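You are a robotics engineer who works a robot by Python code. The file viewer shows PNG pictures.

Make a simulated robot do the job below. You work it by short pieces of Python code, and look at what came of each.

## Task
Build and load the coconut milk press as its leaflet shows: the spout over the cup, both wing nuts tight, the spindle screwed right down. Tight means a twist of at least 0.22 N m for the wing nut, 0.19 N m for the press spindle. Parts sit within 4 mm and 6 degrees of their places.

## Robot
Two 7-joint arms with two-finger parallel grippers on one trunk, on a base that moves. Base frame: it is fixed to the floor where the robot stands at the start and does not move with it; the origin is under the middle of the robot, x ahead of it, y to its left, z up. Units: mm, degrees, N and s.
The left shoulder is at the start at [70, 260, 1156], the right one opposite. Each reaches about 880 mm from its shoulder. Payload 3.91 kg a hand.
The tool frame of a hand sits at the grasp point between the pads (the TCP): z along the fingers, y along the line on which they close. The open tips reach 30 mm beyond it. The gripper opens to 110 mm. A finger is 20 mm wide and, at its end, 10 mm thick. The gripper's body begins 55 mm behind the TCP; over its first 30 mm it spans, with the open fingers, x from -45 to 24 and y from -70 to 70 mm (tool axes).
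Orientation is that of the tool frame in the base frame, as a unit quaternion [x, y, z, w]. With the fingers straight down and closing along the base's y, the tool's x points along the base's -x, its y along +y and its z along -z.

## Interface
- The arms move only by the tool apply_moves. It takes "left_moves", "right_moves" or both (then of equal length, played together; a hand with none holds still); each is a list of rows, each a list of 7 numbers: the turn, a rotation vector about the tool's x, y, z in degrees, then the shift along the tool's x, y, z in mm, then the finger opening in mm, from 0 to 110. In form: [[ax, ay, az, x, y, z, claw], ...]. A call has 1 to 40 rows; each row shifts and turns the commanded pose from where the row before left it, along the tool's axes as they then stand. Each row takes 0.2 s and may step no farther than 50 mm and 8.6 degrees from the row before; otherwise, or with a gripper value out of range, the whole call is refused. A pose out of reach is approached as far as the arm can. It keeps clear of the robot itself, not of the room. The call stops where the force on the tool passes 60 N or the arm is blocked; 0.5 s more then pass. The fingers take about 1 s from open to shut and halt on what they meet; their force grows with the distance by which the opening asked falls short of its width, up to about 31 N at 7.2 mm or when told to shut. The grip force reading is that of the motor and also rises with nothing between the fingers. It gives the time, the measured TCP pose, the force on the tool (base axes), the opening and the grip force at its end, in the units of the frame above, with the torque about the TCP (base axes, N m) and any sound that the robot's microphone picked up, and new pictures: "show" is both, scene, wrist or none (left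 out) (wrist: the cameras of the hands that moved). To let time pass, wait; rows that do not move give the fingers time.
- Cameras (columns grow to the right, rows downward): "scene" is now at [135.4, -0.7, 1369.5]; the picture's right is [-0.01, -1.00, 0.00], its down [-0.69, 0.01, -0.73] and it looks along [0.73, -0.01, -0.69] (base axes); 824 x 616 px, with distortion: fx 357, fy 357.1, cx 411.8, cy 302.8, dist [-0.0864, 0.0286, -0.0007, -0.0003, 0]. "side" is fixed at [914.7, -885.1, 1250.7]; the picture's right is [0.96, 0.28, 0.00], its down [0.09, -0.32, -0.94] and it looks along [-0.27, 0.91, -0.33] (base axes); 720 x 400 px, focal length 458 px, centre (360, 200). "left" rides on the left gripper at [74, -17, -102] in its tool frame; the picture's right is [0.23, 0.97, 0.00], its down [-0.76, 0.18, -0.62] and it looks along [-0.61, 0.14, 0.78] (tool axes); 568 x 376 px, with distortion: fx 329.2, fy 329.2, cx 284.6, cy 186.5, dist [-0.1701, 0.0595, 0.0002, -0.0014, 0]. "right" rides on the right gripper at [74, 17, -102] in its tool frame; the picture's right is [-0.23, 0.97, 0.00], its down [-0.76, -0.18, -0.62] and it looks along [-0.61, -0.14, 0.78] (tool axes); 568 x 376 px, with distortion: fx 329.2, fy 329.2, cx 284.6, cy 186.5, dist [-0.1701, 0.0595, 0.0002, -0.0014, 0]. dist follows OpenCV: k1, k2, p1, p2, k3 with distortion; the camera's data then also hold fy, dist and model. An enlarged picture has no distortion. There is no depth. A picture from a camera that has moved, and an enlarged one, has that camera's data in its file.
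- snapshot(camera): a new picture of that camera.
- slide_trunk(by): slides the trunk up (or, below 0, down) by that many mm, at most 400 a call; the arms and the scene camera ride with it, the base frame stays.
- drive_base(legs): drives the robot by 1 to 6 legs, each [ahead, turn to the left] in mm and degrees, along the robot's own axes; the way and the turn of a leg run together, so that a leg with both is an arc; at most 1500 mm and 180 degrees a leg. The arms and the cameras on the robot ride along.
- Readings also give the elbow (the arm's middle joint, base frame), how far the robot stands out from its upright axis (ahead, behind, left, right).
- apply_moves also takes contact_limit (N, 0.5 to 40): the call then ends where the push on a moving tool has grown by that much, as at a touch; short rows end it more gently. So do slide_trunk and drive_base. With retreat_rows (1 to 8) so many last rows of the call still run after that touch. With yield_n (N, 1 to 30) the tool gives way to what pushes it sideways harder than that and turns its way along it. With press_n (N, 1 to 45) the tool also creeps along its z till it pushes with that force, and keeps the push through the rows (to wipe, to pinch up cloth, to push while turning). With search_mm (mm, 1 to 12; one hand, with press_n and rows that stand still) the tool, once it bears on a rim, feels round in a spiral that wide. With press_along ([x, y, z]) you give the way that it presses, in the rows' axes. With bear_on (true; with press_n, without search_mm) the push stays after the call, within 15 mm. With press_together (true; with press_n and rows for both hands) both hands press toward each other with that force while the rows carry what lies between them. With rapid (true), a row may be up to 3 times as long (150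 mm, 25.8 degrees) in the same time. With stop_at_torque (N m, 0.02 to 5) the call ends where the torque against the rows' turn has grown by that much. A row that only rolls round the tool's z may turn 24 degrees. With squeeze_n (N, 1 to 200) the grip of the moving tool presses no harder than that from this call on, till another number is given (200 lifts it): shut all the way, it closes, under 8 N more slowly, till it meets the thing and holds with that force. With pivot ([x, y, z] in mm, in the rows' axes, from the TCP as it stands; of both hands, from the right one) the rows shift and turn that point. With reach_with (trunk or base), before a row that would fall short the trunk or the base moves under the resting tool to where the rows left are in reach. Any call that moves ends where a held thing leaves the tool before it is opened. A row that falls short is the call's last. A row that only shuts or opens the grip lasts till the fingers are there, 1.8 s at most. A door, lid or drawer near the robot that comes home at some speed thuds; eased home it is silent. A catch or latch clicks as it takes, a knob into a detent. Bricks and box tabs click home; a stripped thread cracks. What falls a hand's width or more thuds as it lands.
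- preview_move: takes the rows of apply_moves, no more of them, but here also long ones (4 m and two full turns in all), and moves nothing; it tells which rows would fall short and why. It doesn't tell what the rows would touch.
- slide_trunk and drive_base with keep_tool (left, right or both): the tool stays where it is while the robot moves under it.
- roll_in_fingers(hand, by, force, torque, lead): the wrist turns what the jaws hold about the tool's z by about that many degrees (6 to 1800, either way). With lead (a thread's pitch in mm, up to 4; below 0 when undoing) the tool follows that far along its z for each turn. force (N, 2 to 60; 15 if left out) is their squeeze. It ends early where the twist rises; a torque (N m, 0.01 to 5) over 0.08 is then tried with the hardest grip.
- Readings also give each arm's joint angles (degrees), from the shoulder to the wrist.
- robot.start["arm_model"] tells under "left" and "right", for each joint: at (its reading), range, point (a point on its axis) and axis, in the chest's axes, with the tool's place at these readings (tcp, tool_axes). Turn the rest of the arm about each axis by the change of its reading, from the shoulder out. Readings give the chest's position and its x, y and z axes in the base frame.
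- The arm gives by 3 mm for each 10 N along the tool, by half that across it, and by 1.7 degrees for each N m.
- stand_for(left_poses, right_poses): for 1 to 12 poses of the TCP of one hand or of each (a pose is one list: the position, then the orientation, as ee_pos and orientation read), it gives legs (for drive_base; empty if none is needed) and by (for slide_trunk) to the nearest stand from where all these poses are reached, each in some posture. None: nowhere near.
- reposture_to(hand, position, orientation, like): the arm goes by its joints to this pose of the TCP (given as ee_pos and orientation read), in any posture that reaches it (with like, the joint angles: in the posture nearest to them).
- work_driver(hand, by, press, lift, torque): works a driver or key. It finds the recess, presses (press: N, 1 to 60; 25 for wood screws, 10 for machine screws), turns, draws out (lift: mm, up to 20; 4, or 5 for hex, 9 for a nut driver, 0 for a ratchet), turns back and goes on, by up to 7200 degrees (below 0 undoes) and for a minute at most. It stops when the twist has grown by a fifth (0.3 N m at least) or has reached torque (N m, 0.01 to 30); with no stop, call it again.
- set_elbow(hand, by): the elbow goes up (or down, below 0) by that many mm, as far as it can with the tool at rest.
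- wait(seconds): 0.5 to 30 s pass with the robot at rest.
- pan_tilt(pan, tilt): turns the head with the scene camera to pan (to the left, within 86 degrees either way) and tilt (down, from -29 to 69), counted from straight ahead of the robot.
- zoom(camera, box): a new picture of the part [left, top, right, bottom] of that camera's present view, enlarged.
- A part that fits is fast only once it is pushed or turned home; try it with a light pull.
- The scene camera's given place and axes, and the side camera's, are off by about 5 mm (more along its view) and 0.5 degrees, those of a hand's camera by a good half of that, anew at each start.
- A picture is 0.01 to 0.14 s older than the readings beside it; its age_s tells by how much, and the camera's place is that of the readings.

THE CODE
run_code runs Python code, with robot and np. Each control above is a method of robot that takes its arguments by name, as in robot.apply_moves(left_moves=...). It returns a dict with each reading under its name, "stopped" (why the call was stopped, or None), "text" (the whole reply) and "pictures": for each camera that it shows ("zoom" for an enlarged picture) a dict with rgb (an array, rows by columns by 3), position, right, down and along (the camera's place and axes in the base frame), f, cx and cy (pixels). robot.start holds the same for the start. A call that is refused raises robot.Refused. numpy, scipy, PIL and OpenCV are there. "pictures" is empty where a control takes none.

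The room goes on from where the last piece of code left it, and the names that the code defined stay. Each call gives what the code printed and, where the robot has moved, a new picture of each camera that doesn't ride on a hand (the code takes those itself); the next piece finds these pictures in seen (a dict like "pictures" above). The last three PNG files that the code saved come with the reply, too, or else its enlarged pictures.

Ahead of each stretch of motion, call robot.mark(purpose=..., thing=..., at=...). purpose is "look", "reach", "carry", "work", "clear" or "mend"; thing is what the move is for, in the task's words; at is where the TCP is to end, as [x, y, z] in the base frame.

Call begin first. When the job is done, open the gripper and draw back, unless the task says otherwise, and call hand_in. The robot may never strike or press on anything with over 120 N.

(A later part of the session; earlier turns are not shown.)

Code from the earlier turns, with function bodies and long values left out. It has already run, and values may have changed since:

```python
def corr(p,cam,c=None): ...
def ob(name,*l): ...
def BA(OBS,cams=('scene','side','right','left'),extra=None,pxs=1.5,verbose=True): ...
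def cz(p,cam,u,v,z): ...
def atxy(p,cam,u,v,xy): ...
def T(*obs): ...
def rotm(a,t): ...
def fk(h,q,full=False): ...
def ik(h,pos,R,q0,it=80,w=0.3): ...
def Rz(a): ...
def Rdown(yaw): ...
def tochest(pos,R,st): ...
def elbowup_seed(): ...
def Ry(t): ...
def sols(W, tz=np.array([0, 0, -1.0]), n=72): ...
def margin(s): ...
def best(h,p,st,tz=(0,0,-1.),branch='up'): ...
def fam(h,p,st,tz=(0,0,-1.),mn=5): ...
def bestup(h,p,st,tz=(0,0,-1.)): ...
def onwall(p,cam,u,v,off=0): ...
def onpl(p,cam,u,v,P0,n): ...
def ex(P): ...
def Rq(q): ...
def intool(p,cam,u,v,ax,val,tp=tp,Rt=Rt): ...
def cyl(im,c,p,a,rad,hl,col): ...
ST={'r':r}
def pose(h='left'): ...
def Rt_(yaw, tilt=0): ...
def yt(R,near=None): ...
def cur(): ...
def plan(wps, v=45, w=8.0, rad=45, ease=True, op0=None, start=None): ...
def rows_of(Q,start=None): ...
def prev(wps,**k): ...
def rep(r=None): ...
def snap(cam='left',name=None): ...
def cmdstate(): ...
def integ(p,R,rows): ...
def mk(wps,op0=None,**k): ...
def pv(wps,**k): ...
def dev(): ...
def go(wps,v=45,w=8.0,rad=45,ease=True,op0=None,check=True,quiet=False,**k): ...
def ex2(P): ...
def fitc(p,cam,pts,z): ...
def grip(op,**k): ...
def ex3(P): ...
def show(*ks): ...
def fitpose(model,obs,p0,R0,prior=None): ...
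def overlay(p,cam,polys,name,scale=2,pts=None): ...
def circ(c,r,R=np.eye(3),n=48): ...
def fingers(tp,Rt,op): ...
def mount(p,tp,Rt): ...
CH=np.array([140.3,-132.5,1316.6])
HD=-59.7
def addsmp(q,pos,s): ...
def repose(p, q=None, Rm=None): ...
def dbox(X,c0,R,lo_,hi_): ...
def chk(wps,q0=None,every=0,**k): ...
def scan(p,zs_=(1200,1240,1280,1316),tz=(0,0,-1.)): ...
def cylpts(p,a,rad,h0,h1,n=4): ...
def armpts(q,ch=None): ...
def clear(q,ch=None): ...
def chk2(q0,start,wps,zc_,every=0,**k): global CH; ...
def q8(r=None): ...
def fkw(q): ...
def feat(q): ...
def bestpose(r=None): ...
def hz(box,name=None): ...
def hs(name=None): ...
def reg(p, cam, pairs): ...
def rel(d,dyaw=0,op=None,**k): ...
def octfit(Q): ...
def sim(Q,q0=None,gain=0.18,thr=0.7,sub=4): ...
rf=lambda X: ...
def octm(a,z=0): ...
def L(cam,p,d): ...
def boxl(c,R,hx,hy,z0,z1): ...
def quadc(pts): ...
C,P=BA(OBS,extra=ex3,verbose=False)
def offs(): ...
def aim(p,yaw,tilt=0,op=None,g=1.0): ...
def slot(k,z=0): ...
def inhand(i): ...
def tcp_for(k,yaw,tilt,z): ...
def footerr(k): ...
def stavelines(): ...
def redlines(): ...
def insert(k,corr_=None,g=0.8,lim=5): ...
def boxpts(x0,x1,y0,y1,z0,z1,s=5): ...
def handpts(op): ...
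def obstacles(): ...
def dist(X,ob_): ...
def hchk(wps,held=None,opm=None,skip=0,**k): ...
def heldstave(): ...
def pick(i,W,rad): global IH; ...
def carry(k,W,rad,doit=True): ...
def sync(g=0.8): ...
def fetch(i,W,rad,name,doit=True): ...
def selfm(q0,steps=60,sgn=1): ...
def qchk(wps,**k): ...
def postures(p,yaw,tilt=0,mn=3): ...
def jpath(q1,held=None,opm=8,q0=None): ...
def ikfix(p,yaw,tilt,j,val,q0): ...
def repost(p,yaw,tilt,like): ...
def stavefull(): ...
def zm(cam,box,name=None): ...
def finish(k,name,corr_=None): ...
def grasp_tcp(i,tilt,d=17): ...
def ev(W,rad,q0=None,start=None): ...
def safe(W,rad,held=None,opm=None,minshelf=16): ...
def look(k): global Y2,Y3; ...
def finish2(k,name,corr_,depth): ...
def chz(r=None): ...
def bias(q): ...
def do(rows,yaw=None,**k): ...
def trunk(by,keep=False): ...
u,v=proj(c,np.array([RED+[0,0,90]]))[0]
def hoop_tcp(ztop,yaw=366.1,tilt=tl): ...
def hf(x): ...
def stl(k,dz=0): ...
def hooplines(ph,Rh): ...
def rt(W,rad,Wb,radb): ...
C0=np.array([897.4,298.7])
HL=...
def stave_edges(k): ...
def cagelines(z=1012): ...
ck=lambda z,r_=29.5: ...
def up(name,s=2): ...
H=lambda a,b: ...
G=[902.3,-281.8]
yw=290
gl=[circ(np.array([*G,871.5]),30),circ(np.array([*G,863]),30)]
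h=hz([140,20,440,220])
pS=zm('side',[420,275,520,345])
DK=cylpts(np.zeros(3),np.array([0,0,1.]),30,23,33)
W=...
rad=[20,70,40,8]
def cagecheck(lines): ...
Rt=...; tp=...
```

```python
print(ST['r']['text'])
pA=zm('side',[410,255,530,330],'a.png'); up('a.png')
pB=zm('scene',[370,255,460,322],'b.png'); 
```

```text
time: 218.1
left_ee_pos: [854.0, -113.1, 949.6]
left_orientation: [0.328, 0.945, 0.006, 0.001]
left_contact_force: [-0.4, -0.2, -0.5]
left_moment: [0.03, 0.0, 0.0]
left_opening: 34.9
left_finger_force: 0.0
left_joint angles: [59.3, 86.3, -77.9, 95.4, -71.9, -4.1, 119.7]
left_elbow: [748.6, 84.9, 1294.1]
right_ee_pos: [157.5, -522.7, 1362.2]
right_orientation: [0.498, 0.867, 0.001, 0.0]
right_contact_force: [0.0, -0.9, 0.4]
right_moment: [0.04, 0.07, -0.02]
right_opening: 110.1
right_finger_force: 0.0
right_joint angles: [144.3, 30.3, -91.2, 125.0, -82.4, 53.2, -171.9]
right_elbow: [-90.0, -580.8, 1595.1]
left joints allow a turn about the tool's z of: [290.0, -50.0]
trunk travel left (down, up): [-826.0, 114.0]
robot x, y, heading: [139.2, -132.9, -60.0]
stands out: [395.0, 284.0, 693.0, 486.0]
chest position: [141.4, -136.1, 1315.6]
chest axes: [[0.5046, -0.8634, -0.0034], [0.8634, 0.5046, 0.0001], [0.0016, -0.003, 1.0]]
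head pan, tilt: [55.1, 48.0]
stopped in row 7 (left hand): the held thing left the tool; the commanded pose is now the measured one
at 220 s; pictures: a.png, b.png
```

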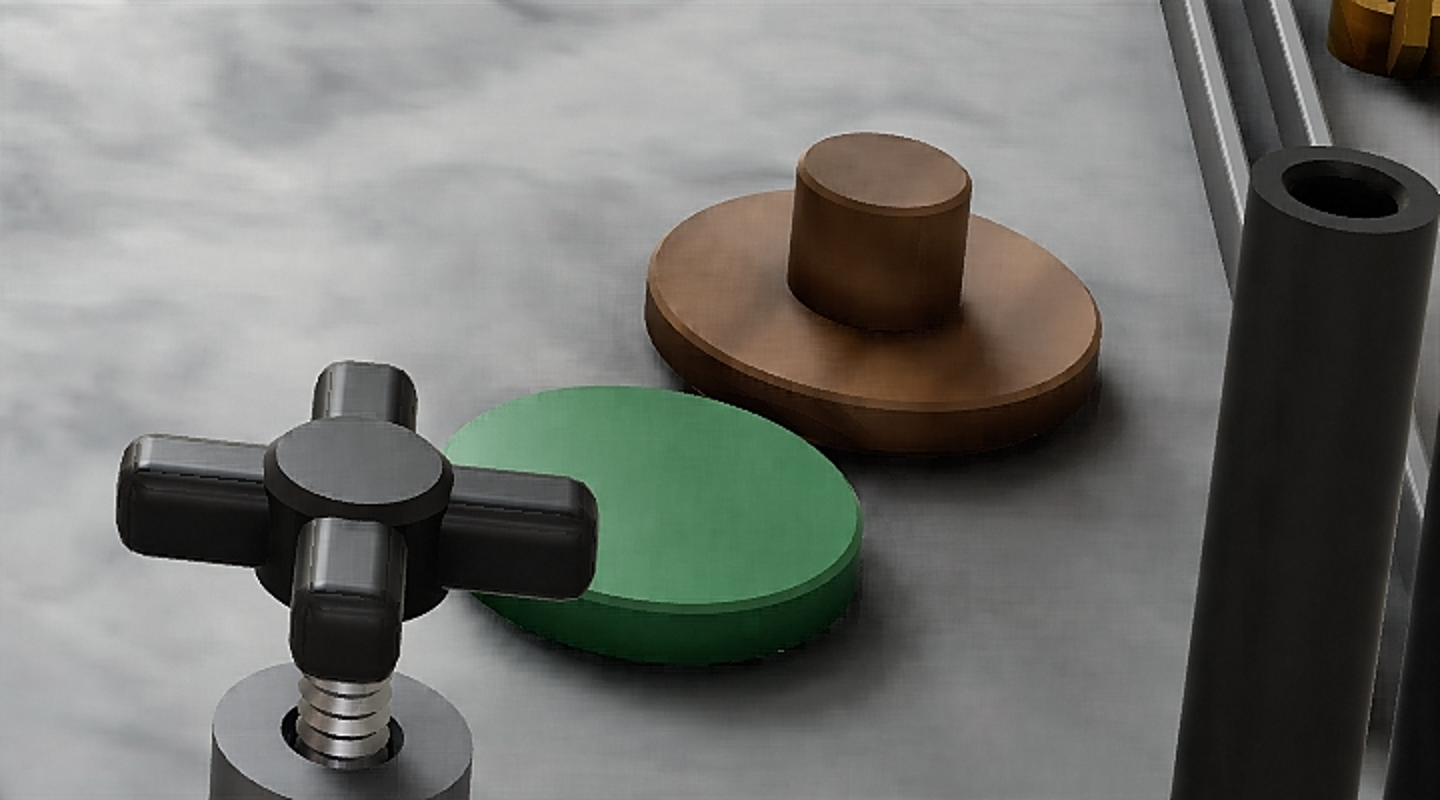

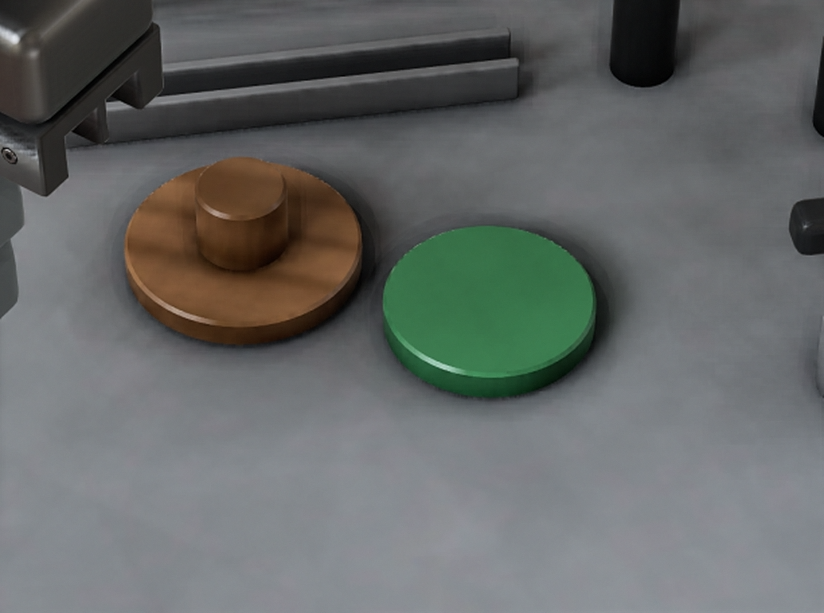

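```python
print('green',T(('side',pA,*H(650,493)),('scene',pB,489,297)))
print('knob',T(('side',pA,*H(884,170)),('scene',pB,241,185)))
print(fitc(pA,'side',[H(447,445),H(520,399),H(620,386),H(750,412),H(840,473),H(855,515),H(810,579),H(700,603),H(600,593)],872.2))
print(fitc(pB,'scene',[(386,297),(420,246),(488,226),(560,248),(594,297),(560,352),(490,372),(420,352)],872.2))
print(fitc(pA,'side',[H(470,597),H(560,644),H(680,665),H(790,649),H(850,600)],863.5))
print(fitc(pA,'side',[H(650,270),H(700,210),H(780,190),H(1020,228),H(1096,315),H(1040,379),H(920,401),H(760,373),H(670,315)],872))
print(cmdstate(),ST['yaw'],CH,HD)
```

```text
green (array([ 892.86, -255.09,  872.57]), array([0.39, 0.39]))
knob (array([ 921.29, -187.25,  893.96]), array([0.34, 0.34]))
(array([ 892.12, -254.45]), np.float64(29.12), array([ 0.34, -0.33, -0.03,  0.05,  0.12, -0.07,  0.09, -0.11, -0.07]))
(array([ 893.43, -255.17]), np.float64(28.93), array([ 0.26, -0.4 ,  0.19, -0.21,  0.47, -0.41, -0.01,  0.11]))
(array([ 892.15, -255.39]), np.float64(30.05), array([ 0.1 , -0.15, -0.02,  0.17, -0.1 ]))
(array([ 920.89, -185.55]), np.float64(33.48), array([ 0.13, -0.39, -0.63,  0.98, -0.03, -0.74, -0.2 ,  0.56,  0.28]))
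[ 854.   -113.1   949.6   321.72    0.12    0.  ] 321.716550121793 [ 140.3  -132.5  1315.88] -59.7
at 220 s; pictures: none, as the robot has not moved
```

```python
G=[892.5,-255.1]
W=[[888,-240,940,280,0,78],[*G,922,280,0,78],[*G,901,280,0,78]]
rad=[20,10]
robot.mark(purpose='mend',thing='green disc',at=[*G,894])
if safe(W,rad):
    go(W,rad=rad,op0=50); tp,Rt=bestpose(); print(offs(),tp,{k:int(x) for k,x in clear(ST['r']['left_joint angles']).items()})
    print([l for l in ST['r']['text'].split('\n') if l.startswith(('robot x','chest'))])
    gl=[circ(np.array([*G,871.5]),30),circ(np.array([*G,863]),30)]
    h=hz([140,20,440,220]); overlay(h,'left',gl,'h1.png',scale=2)
    pS=zm('side',[415,265,515,335]); overlay(pS,'side',fingers(tp,Rt,78)+gl,'a1.png',scale=2)
```

```text
{'n': 8, 'err': np.float64(0.1), 'shelf': 81, 'leaf': 145, 'j1': (60, 71), 'j5': -76, 'q4': 66, 'end': [71, 62, -90, 66, -70, -1, 74]} 8 rows: every row is in reach
   hand: {'fol': 19.0, 'knob': 16.7}
stop: None | tcp [ 891.7 -254.7  902.8] yaw 279.82 tilt -0.16 roll -0.01 open 77.9 grip 0.0 F [0.1, 0.0, 0.1] M [0.06, 0.0, -0.01]
   q [68.0, 61.9, -85.4, 66.4, -72.0, -3.3, 73.0] elbow [772.7, -67.3, 1245.3] chest z 1317.8 t 221.9
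   >> left joints allow a turn about the tool's z of: [260.0, -100.0]
   meas-cmd [-0.8  0.4  1.8] [-0.16, -0.01, -0.18] right [156.1, -520.0, 1365.2]
[-1.09  0.33  2.21] [ 891.41 -254.77  903.21] {'shelf': 122, 'bracket': 240, 'leaflet': 173, 'wall': 129}
['robot x, y, heading: [139.2, -132.8, -60.0]', 'chest position: [139.1, -133.6, 1317.8]', 'chest axes: [[0.5045, -0.8634, -0.0004], [0.8634, 0.5045, 0.0], [0.0003, -0.0004, 1.0]]']
at 222 s; pictures: scene, side, h1.png, a1.png
```

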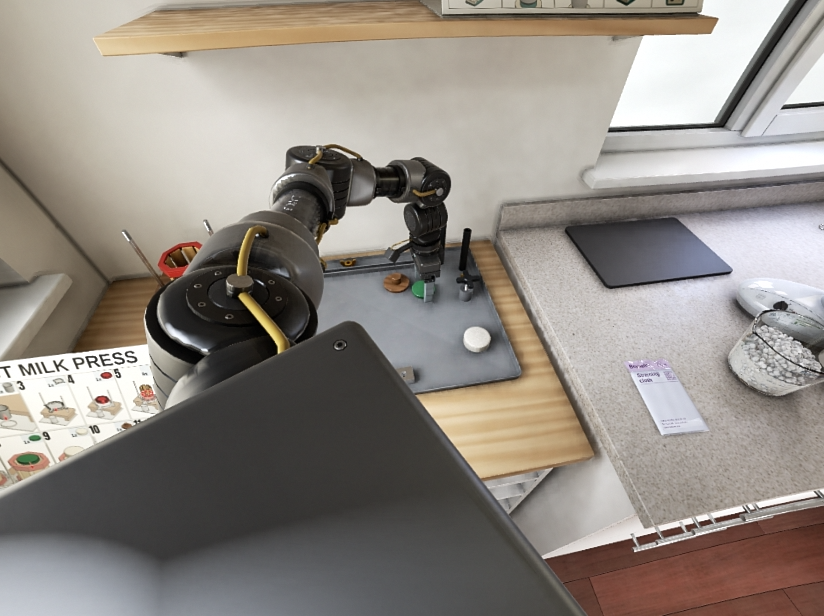

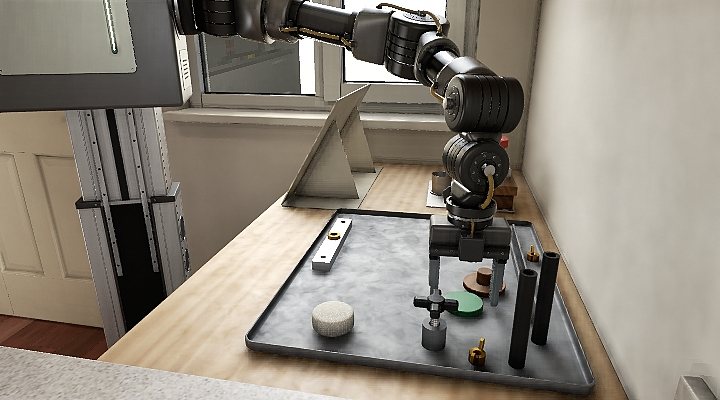

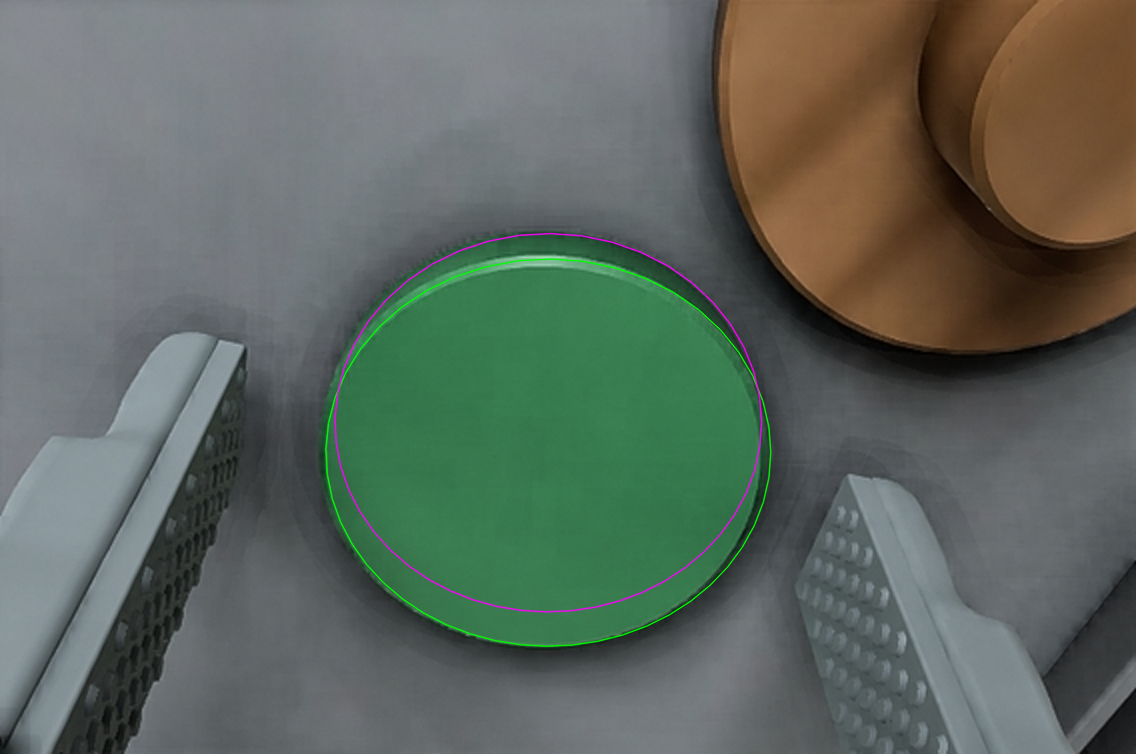

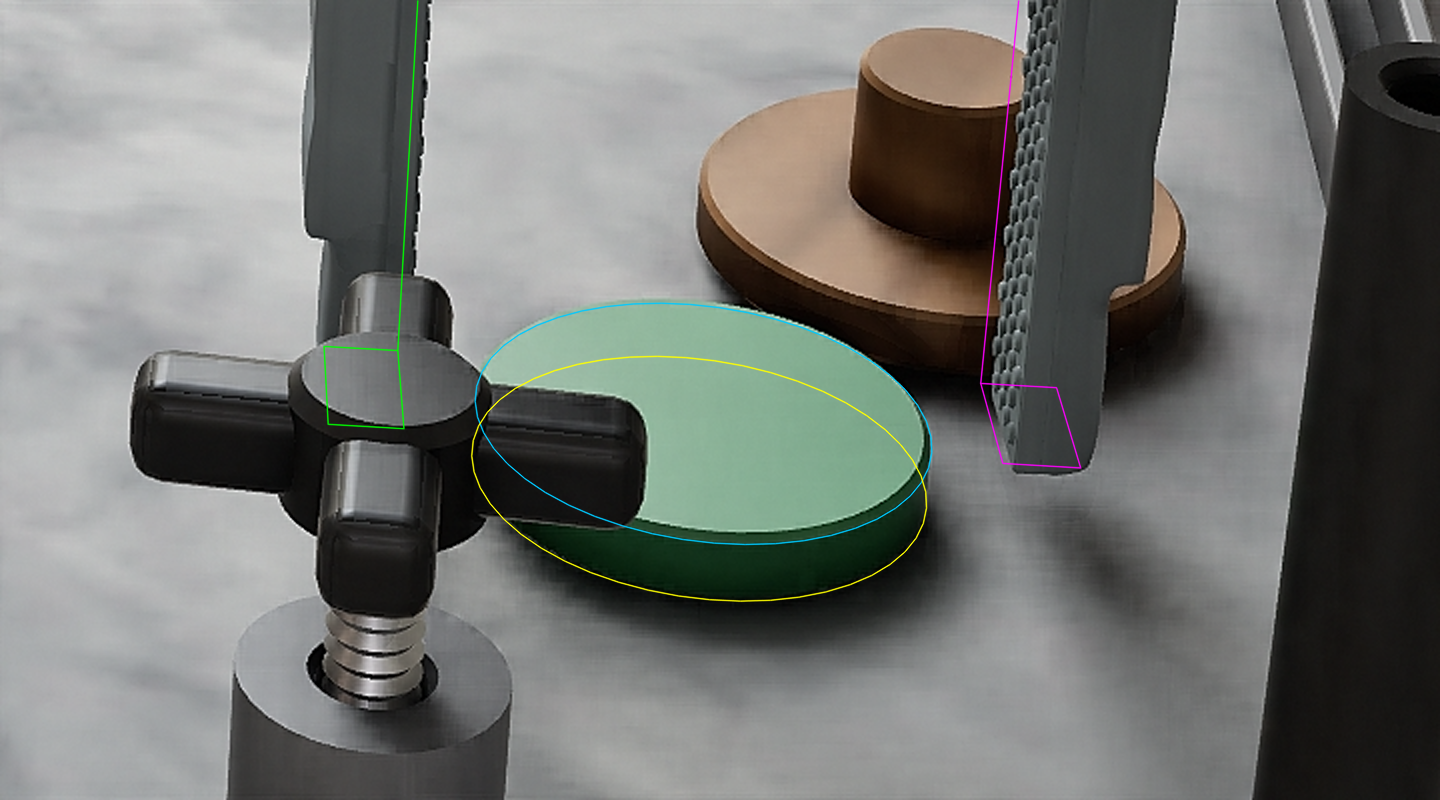

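```python
r=go([rel([0.3,0,-13],op=68)],v=2.6,ease=False,contact_limit=3); print(bestpose()[0],cmdstate())
tp,Rt=bestpose()
pS=zm('side',[450,290,510,330]); overlay(pS,'side',fingers(tp,Rt,68)+gl,'a1.png',scale=2)
```

```text
stop: stopped in row 6 (left hand): the force on the tool changed by as much as was asked; the commanded pose now lies on the row's line, as far along as the tool got | tcp [ 890.8 -253.8  894.3] yaw 279.98 tilt -0.16 roll -0.01 open 70.1 grip 0.1 F [0.8, 1.0, 0.2] M [0.0, -0.04, -0.01]
   q [66.9, 61.4, -85.4, 65.4, -70.9, -3.3, 72.6] elbow [771.4, -68.5, 1240.0] chest z 1317.8 t 223.8
   >> left joints allow a turn about the tool's z of: [260.0, -110.0]
   >> stopped in row 6 (left hand): the force on the tool changed by as much as was asked; the commanded pose now lies on the row's line, as far along as the tool got
   meas-cmd [-1.85  1.3  -0.04] [-0.16, -0.01, -0.02] right [156.0, -519.5, 1365.3]
[ 891.42 -253.85  894.14] [ 892.65 -255.1   894.34  280.     -0.     68.  ]
at 224 s; pictures: scene, side, a1.png
```

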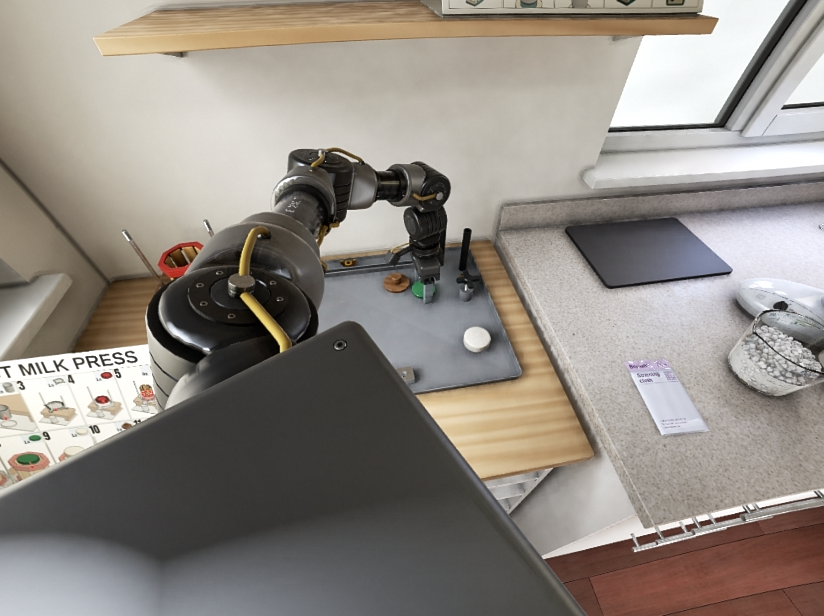

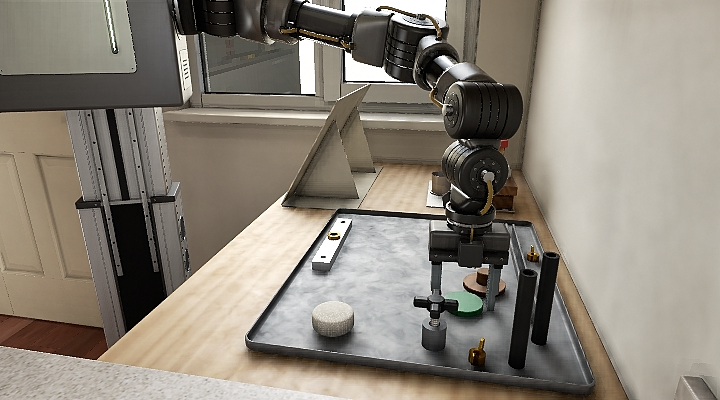

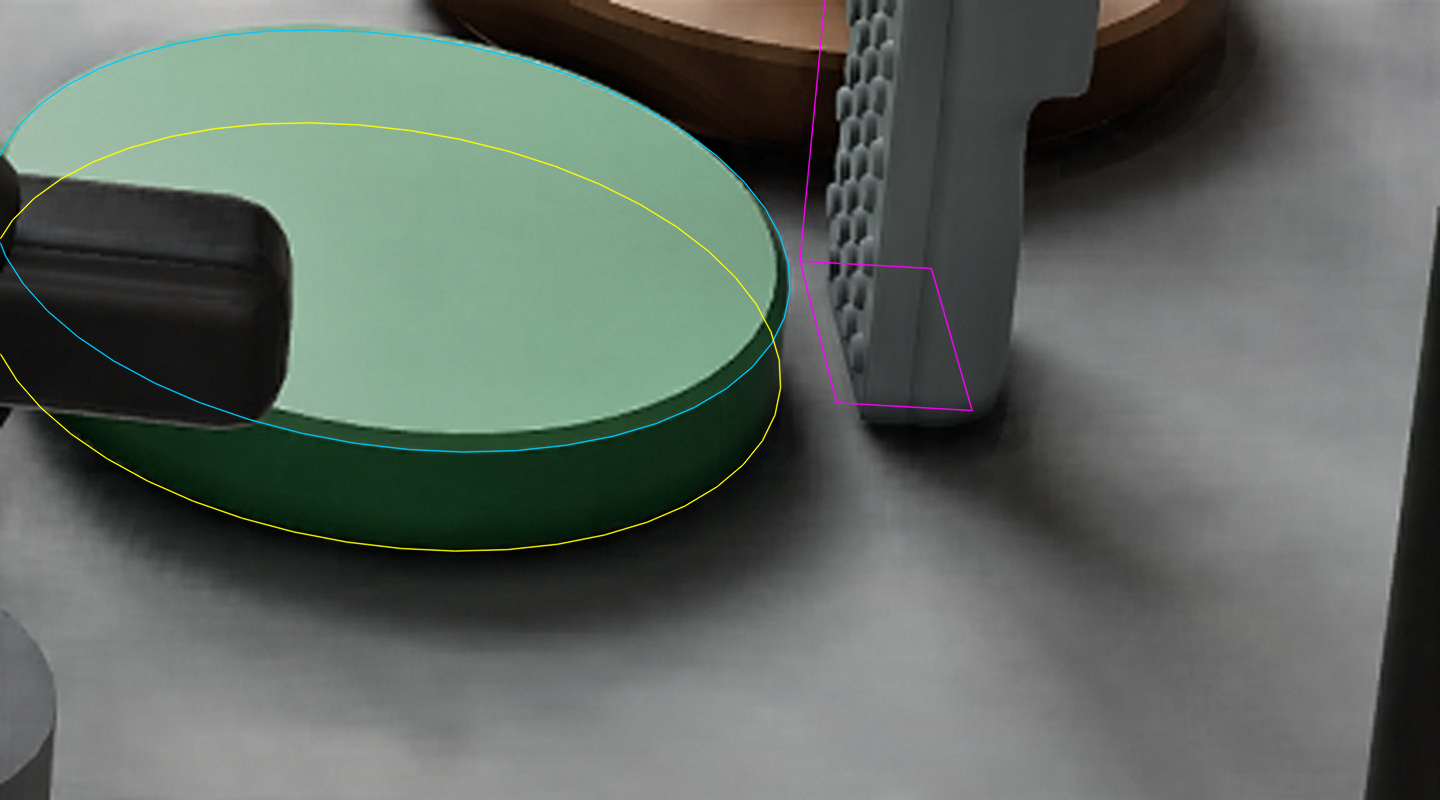

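```python
grip(0,squeeze_n=200)
tp,Rt=bestpose()
h=hz([140,20,440,220]); overlay(h,'left',[circ(tp+Rt@[0,0,z],30) for z in (22.3,30.5)],'h0.png',scale=2)
go([rel([0,0,25])],v=8)
tp,Rt=bestpose(); print(tp)
dl=[circ(tp+Rt@[0,0,z],30) for z in (22.3,30.5)]
h=hz([140,20,440,220]); overlay(h,'left',dl,'h1.png',scale=2)
pS=zm('side',[415,250,515,320]); overlay(pS,'side',dl,'a1.png',scale=2)
```

```text
stop: None | tcp [ 891.1 -254.8  893.4] yaw 279.82 tilt -0.07 roll -0.09 open 58.5 grip 30.6 F [0.4, -0.5, 0.3] M [-0.01, -0.01, -0.03]
   q [66.9, 61.5, -85.4, 65.8, -71.0, -3.5, 72.8] elbow [772.1, -70.2, 1239.0] chest z 1317.8 t 224.7
   >> left joints allow a turn about the tool's z of: [260.0, -110.0]
stop: None | tcp [ 890.  -252.4  919.2] yaw 279.82 tilt -0.25 roll 0.06 open 58.5 grip 31.1 F [0.4, -0.2, -0.5] M [-0.03, -0.02, -0.02]
   q [69.2, 63.1, -84.3, 68.6, -74.3, -4.0, 74.0] elbow [772.8, -60.3, 1250.5] chest z 1317.8 t 226.0
   >> left joints allow a turn about the tool's z of: [260.0, -100.0]
   meas-cmd [-2.65  2.7  -0.14] [-0.24, -0.1, -0.18] right [156.1, -519.7, 1365.3]
[ 890.51 -253.03  919.04]
at 226 s; pictures: scene, side, h0.png, h1.png, a1.png
```

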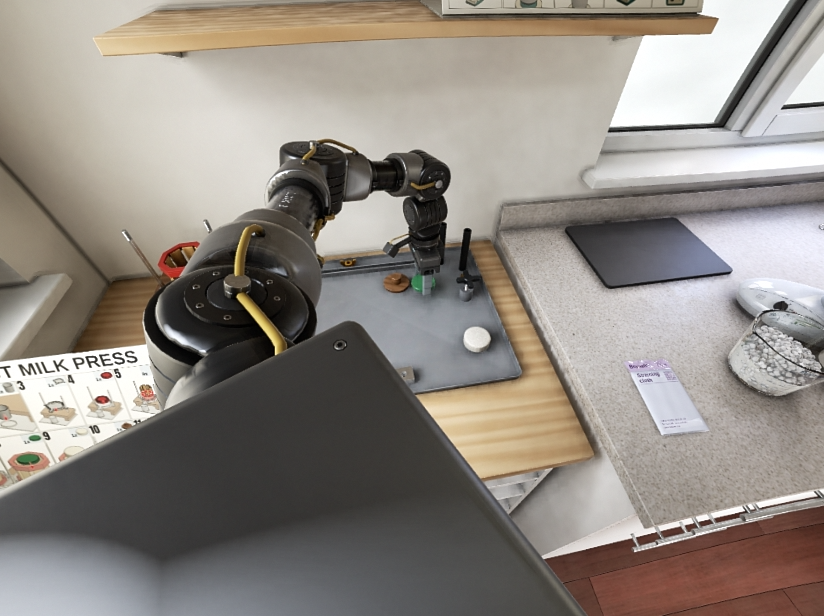

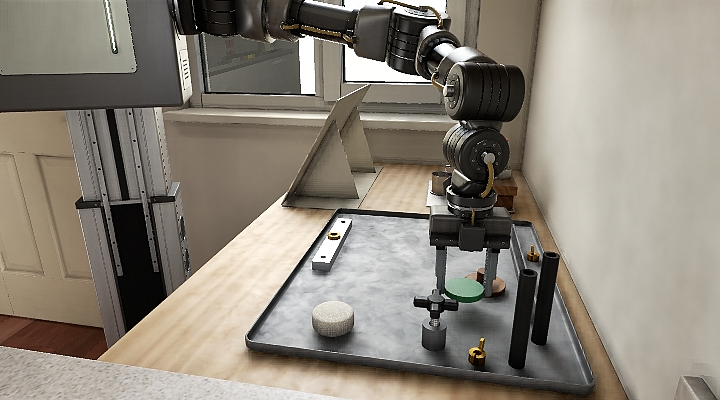

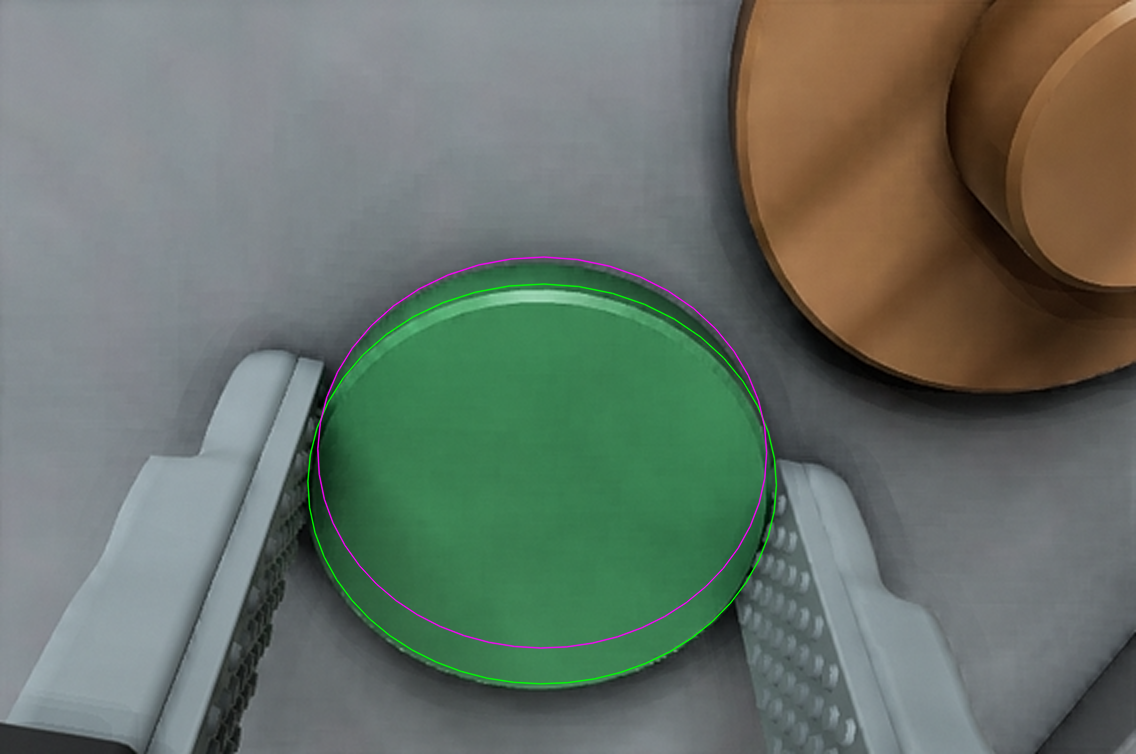

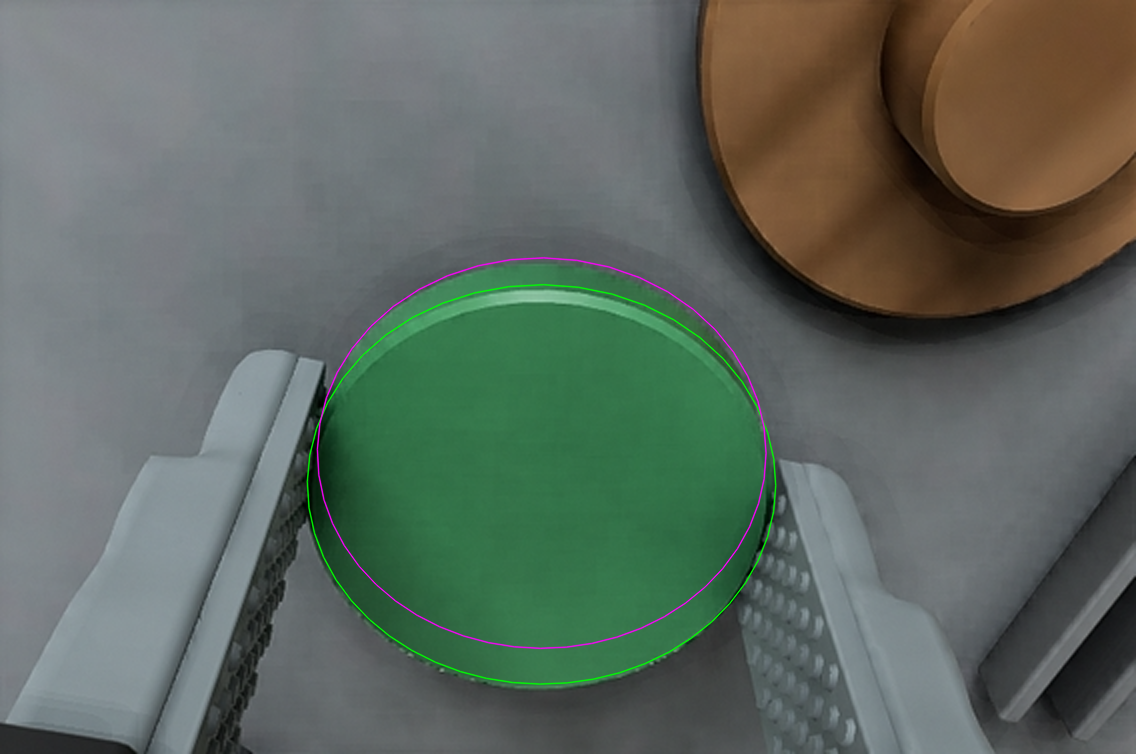

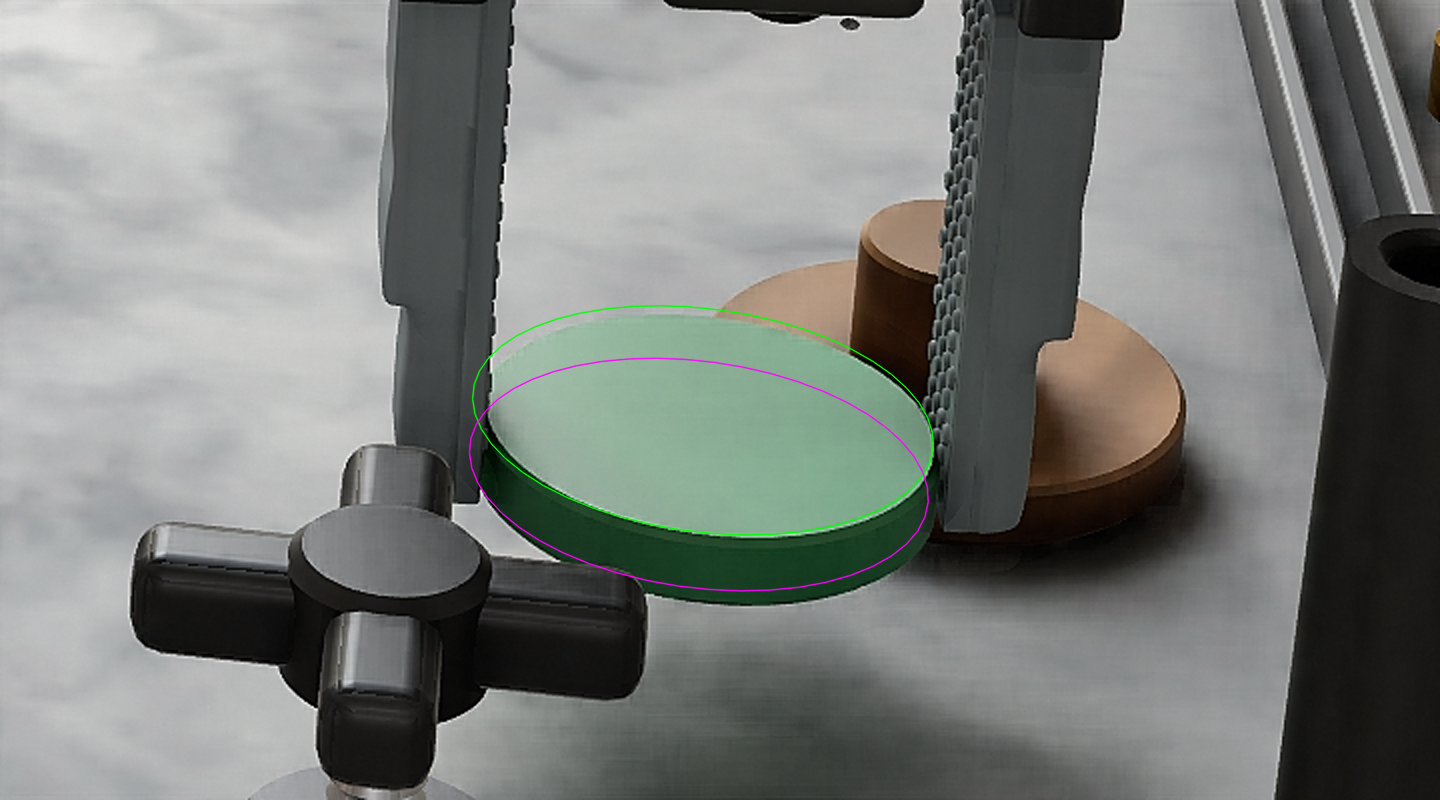

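```python
DK=cylpts(np.zeros(3),np.array([0,0,1.]),30,21,31)
W=[[884,-240,945,283,0,0],[785,130,970,366,0,0],[785,280,1070,366,0,0],[897.6,299.8,1066,366,0,0],[897.6,299.8,1056,366,0,0]]
rad=[25,70,40,8]
robot.mark(purpose='carry',thing='green disc',at=[897,299,1049])
if safe(W,rad,held=DK,opm=59):
    r=go(W,rad=rad,v=30,w=6); tp,Rt=bestpose(); print(offs(),tp,{k:int(x) for k,x in clear(ST['r']['left_joint angles']).items()})
    cagecheck([circ(tp+Rt@[-0.6,0,z],30) for z in (22.3,30.5)])
```

```text
{'n': 19, 'err': np.float64(0.2), 'shelf': 42, 'leaf': 149, 'j1': (47, 71), 'j5': -76, 'q4': 52, 'end': [48, 111, -97, 52, -57, 39, 108]} 19 rows: every row is in reach
   hand: {'hoop': 9.0, 'knob': 19.7, 'st1': 14.2, 'st2': 12.9, 'st3': 14.7, 'st5': 14.6, 'st6': 12.9, 'st7': 14.3, 'rodF': 24.7, 'held-hoop': 8.0, 'held-fol': 19.5, 'held-knob': 22.2, 'held-st0': 13.1, 'held-st1': 12.9, 'held-st2': 12.8, 'held-st3': 13.1, 'held-st4': 13.5, 'held-st5': 13.9, 'held-st6': 13.9, 'held-st7': 13.6}
stop: None | tcp [ 900.   301.9 1053.2] yaw 365.62 tilt 0.01 roll -0.11 open 58.5 grip 31.1 F [-0.1, -0.4, 0.0] M [-0.01, -0.04, 0.01]
   q [43.2, 110.1, -99.3, 52.6, -50.2, 42.7, 112.4] elbow [678.7, 184.4, 1386.3] chest z 1317.9 t 231.7
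   >> left joints allow a turn about the tool's z of: [360.0, -90.0]
   meas-cmd [ 2.4  2.1 -2.8] [-0.11, -0.01, -0.38] right [156.4, -519.5, 1365.0]
[ 2.08  2.66 -3.15] [ 899.68  302.46 1052.85] {'shelf': 41, 'bracket': 67, 'leaflet': 179, 'wall': 79}
at 232 s; pictures: scene, side, h1.png, a1.png
```

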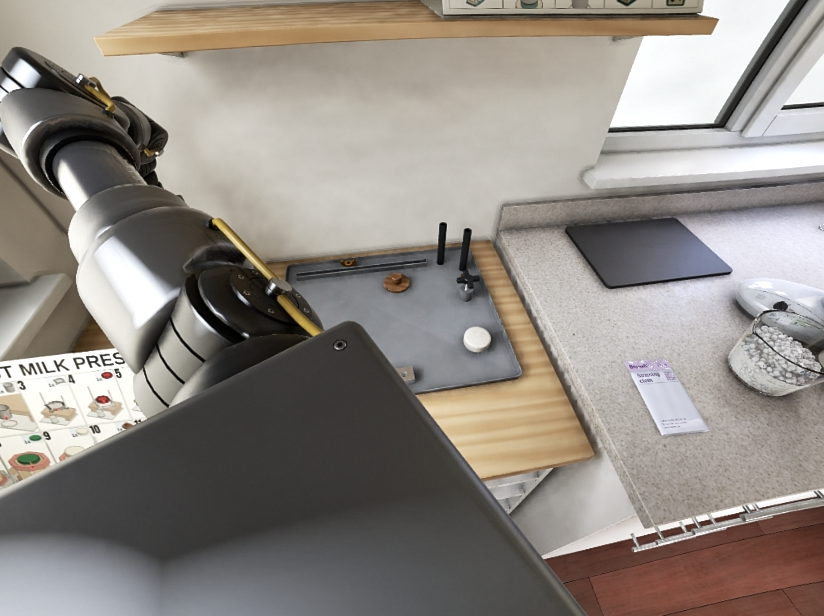

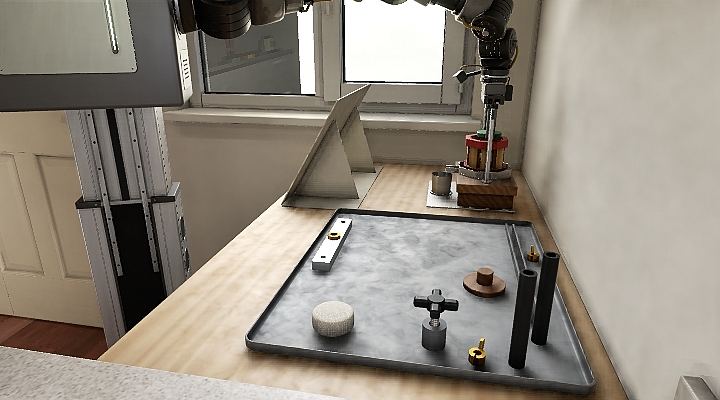

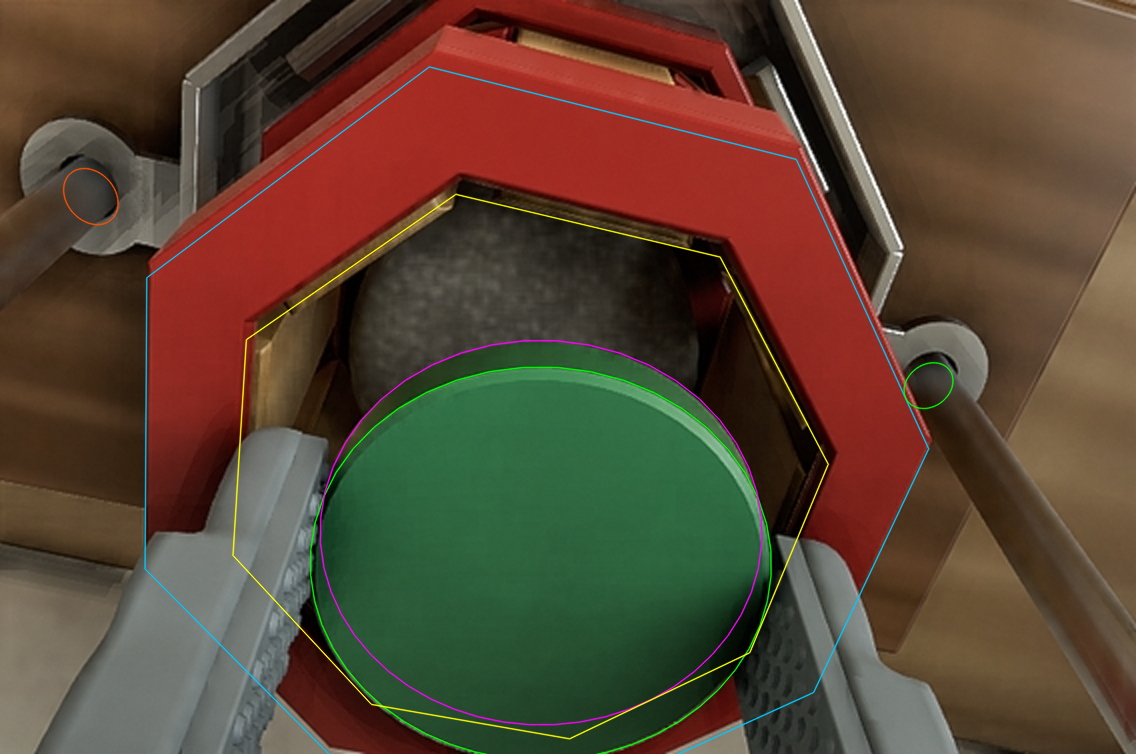

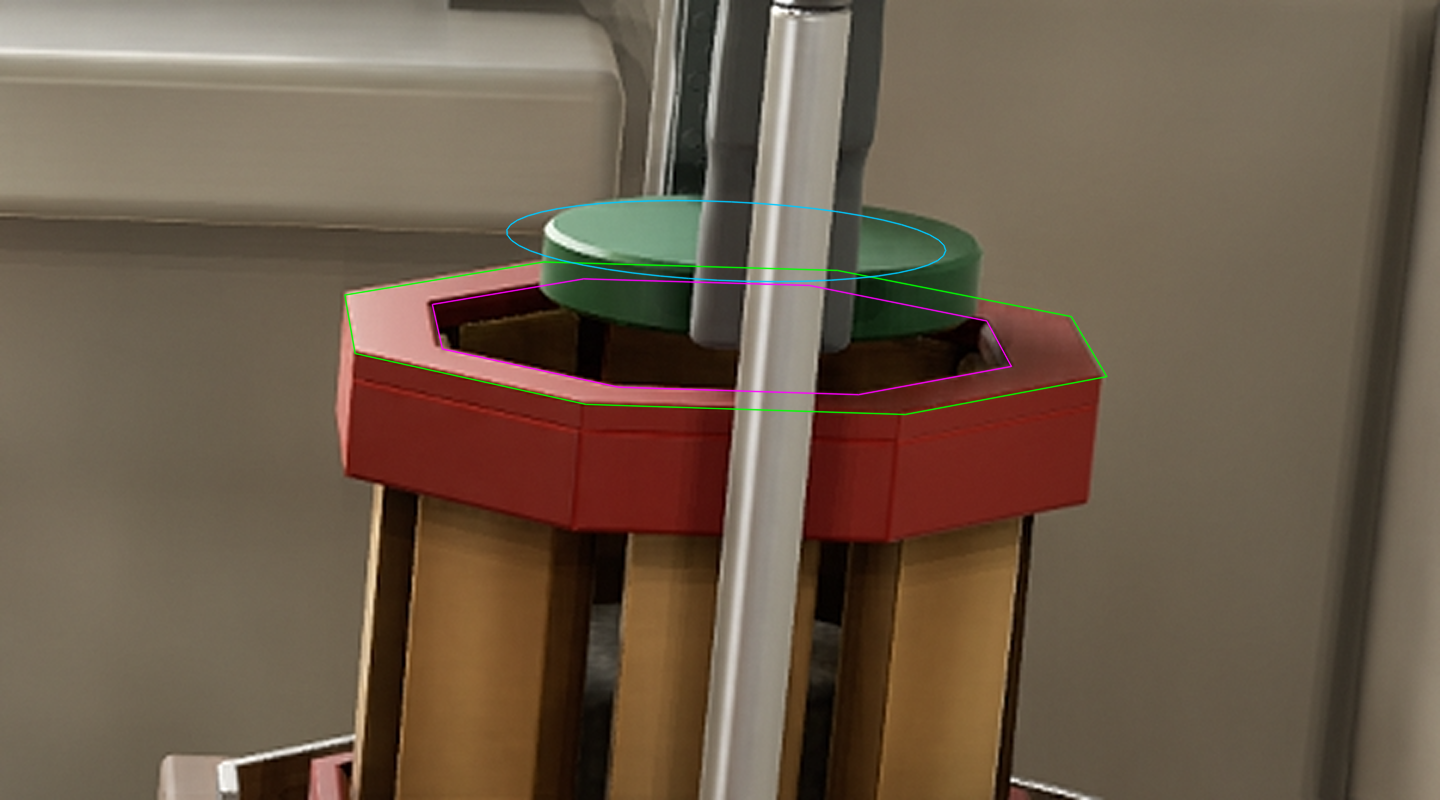

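```python
r=go([rel([-3.9,-2.5,-4.5])],v=4,ease=False,contact_limit=3); tp,Rt=bestpose(); print(offs(),tp)
cagecheck([circ(tp+Rt@[-0.6,0,z],30) for z in (22.3,30.5)])
```

```text
stop: None | tcp [ 896.4  299.5 1047.4] yaw 365.62 tilt 0.01 roll -0.11 open 58.5 grip 30.9 F [-0.1, 0.4, -0.5] M [0.01, 0.01, -0.01]
   q [44.8, 110.9, -99.7, 55.0, -50.1, 40.7, 113.2] elbow [672.7, 189.0, 1389.4] chest z 1317.9 t 232.6
   >> left joints allow a turn about the tool's z of: [360.0, -90.0]
   meas-cmd [ 2.7  2.2 -4.1] [-0.11, -0.01, -0.38] right [156.6, -520.0, 1364.8]
[ 2.11  1.44 -3.36] [ 895.81  298.74 1048.14]
at 233 s; pictures: scene, side, h1.png, a1.png
```

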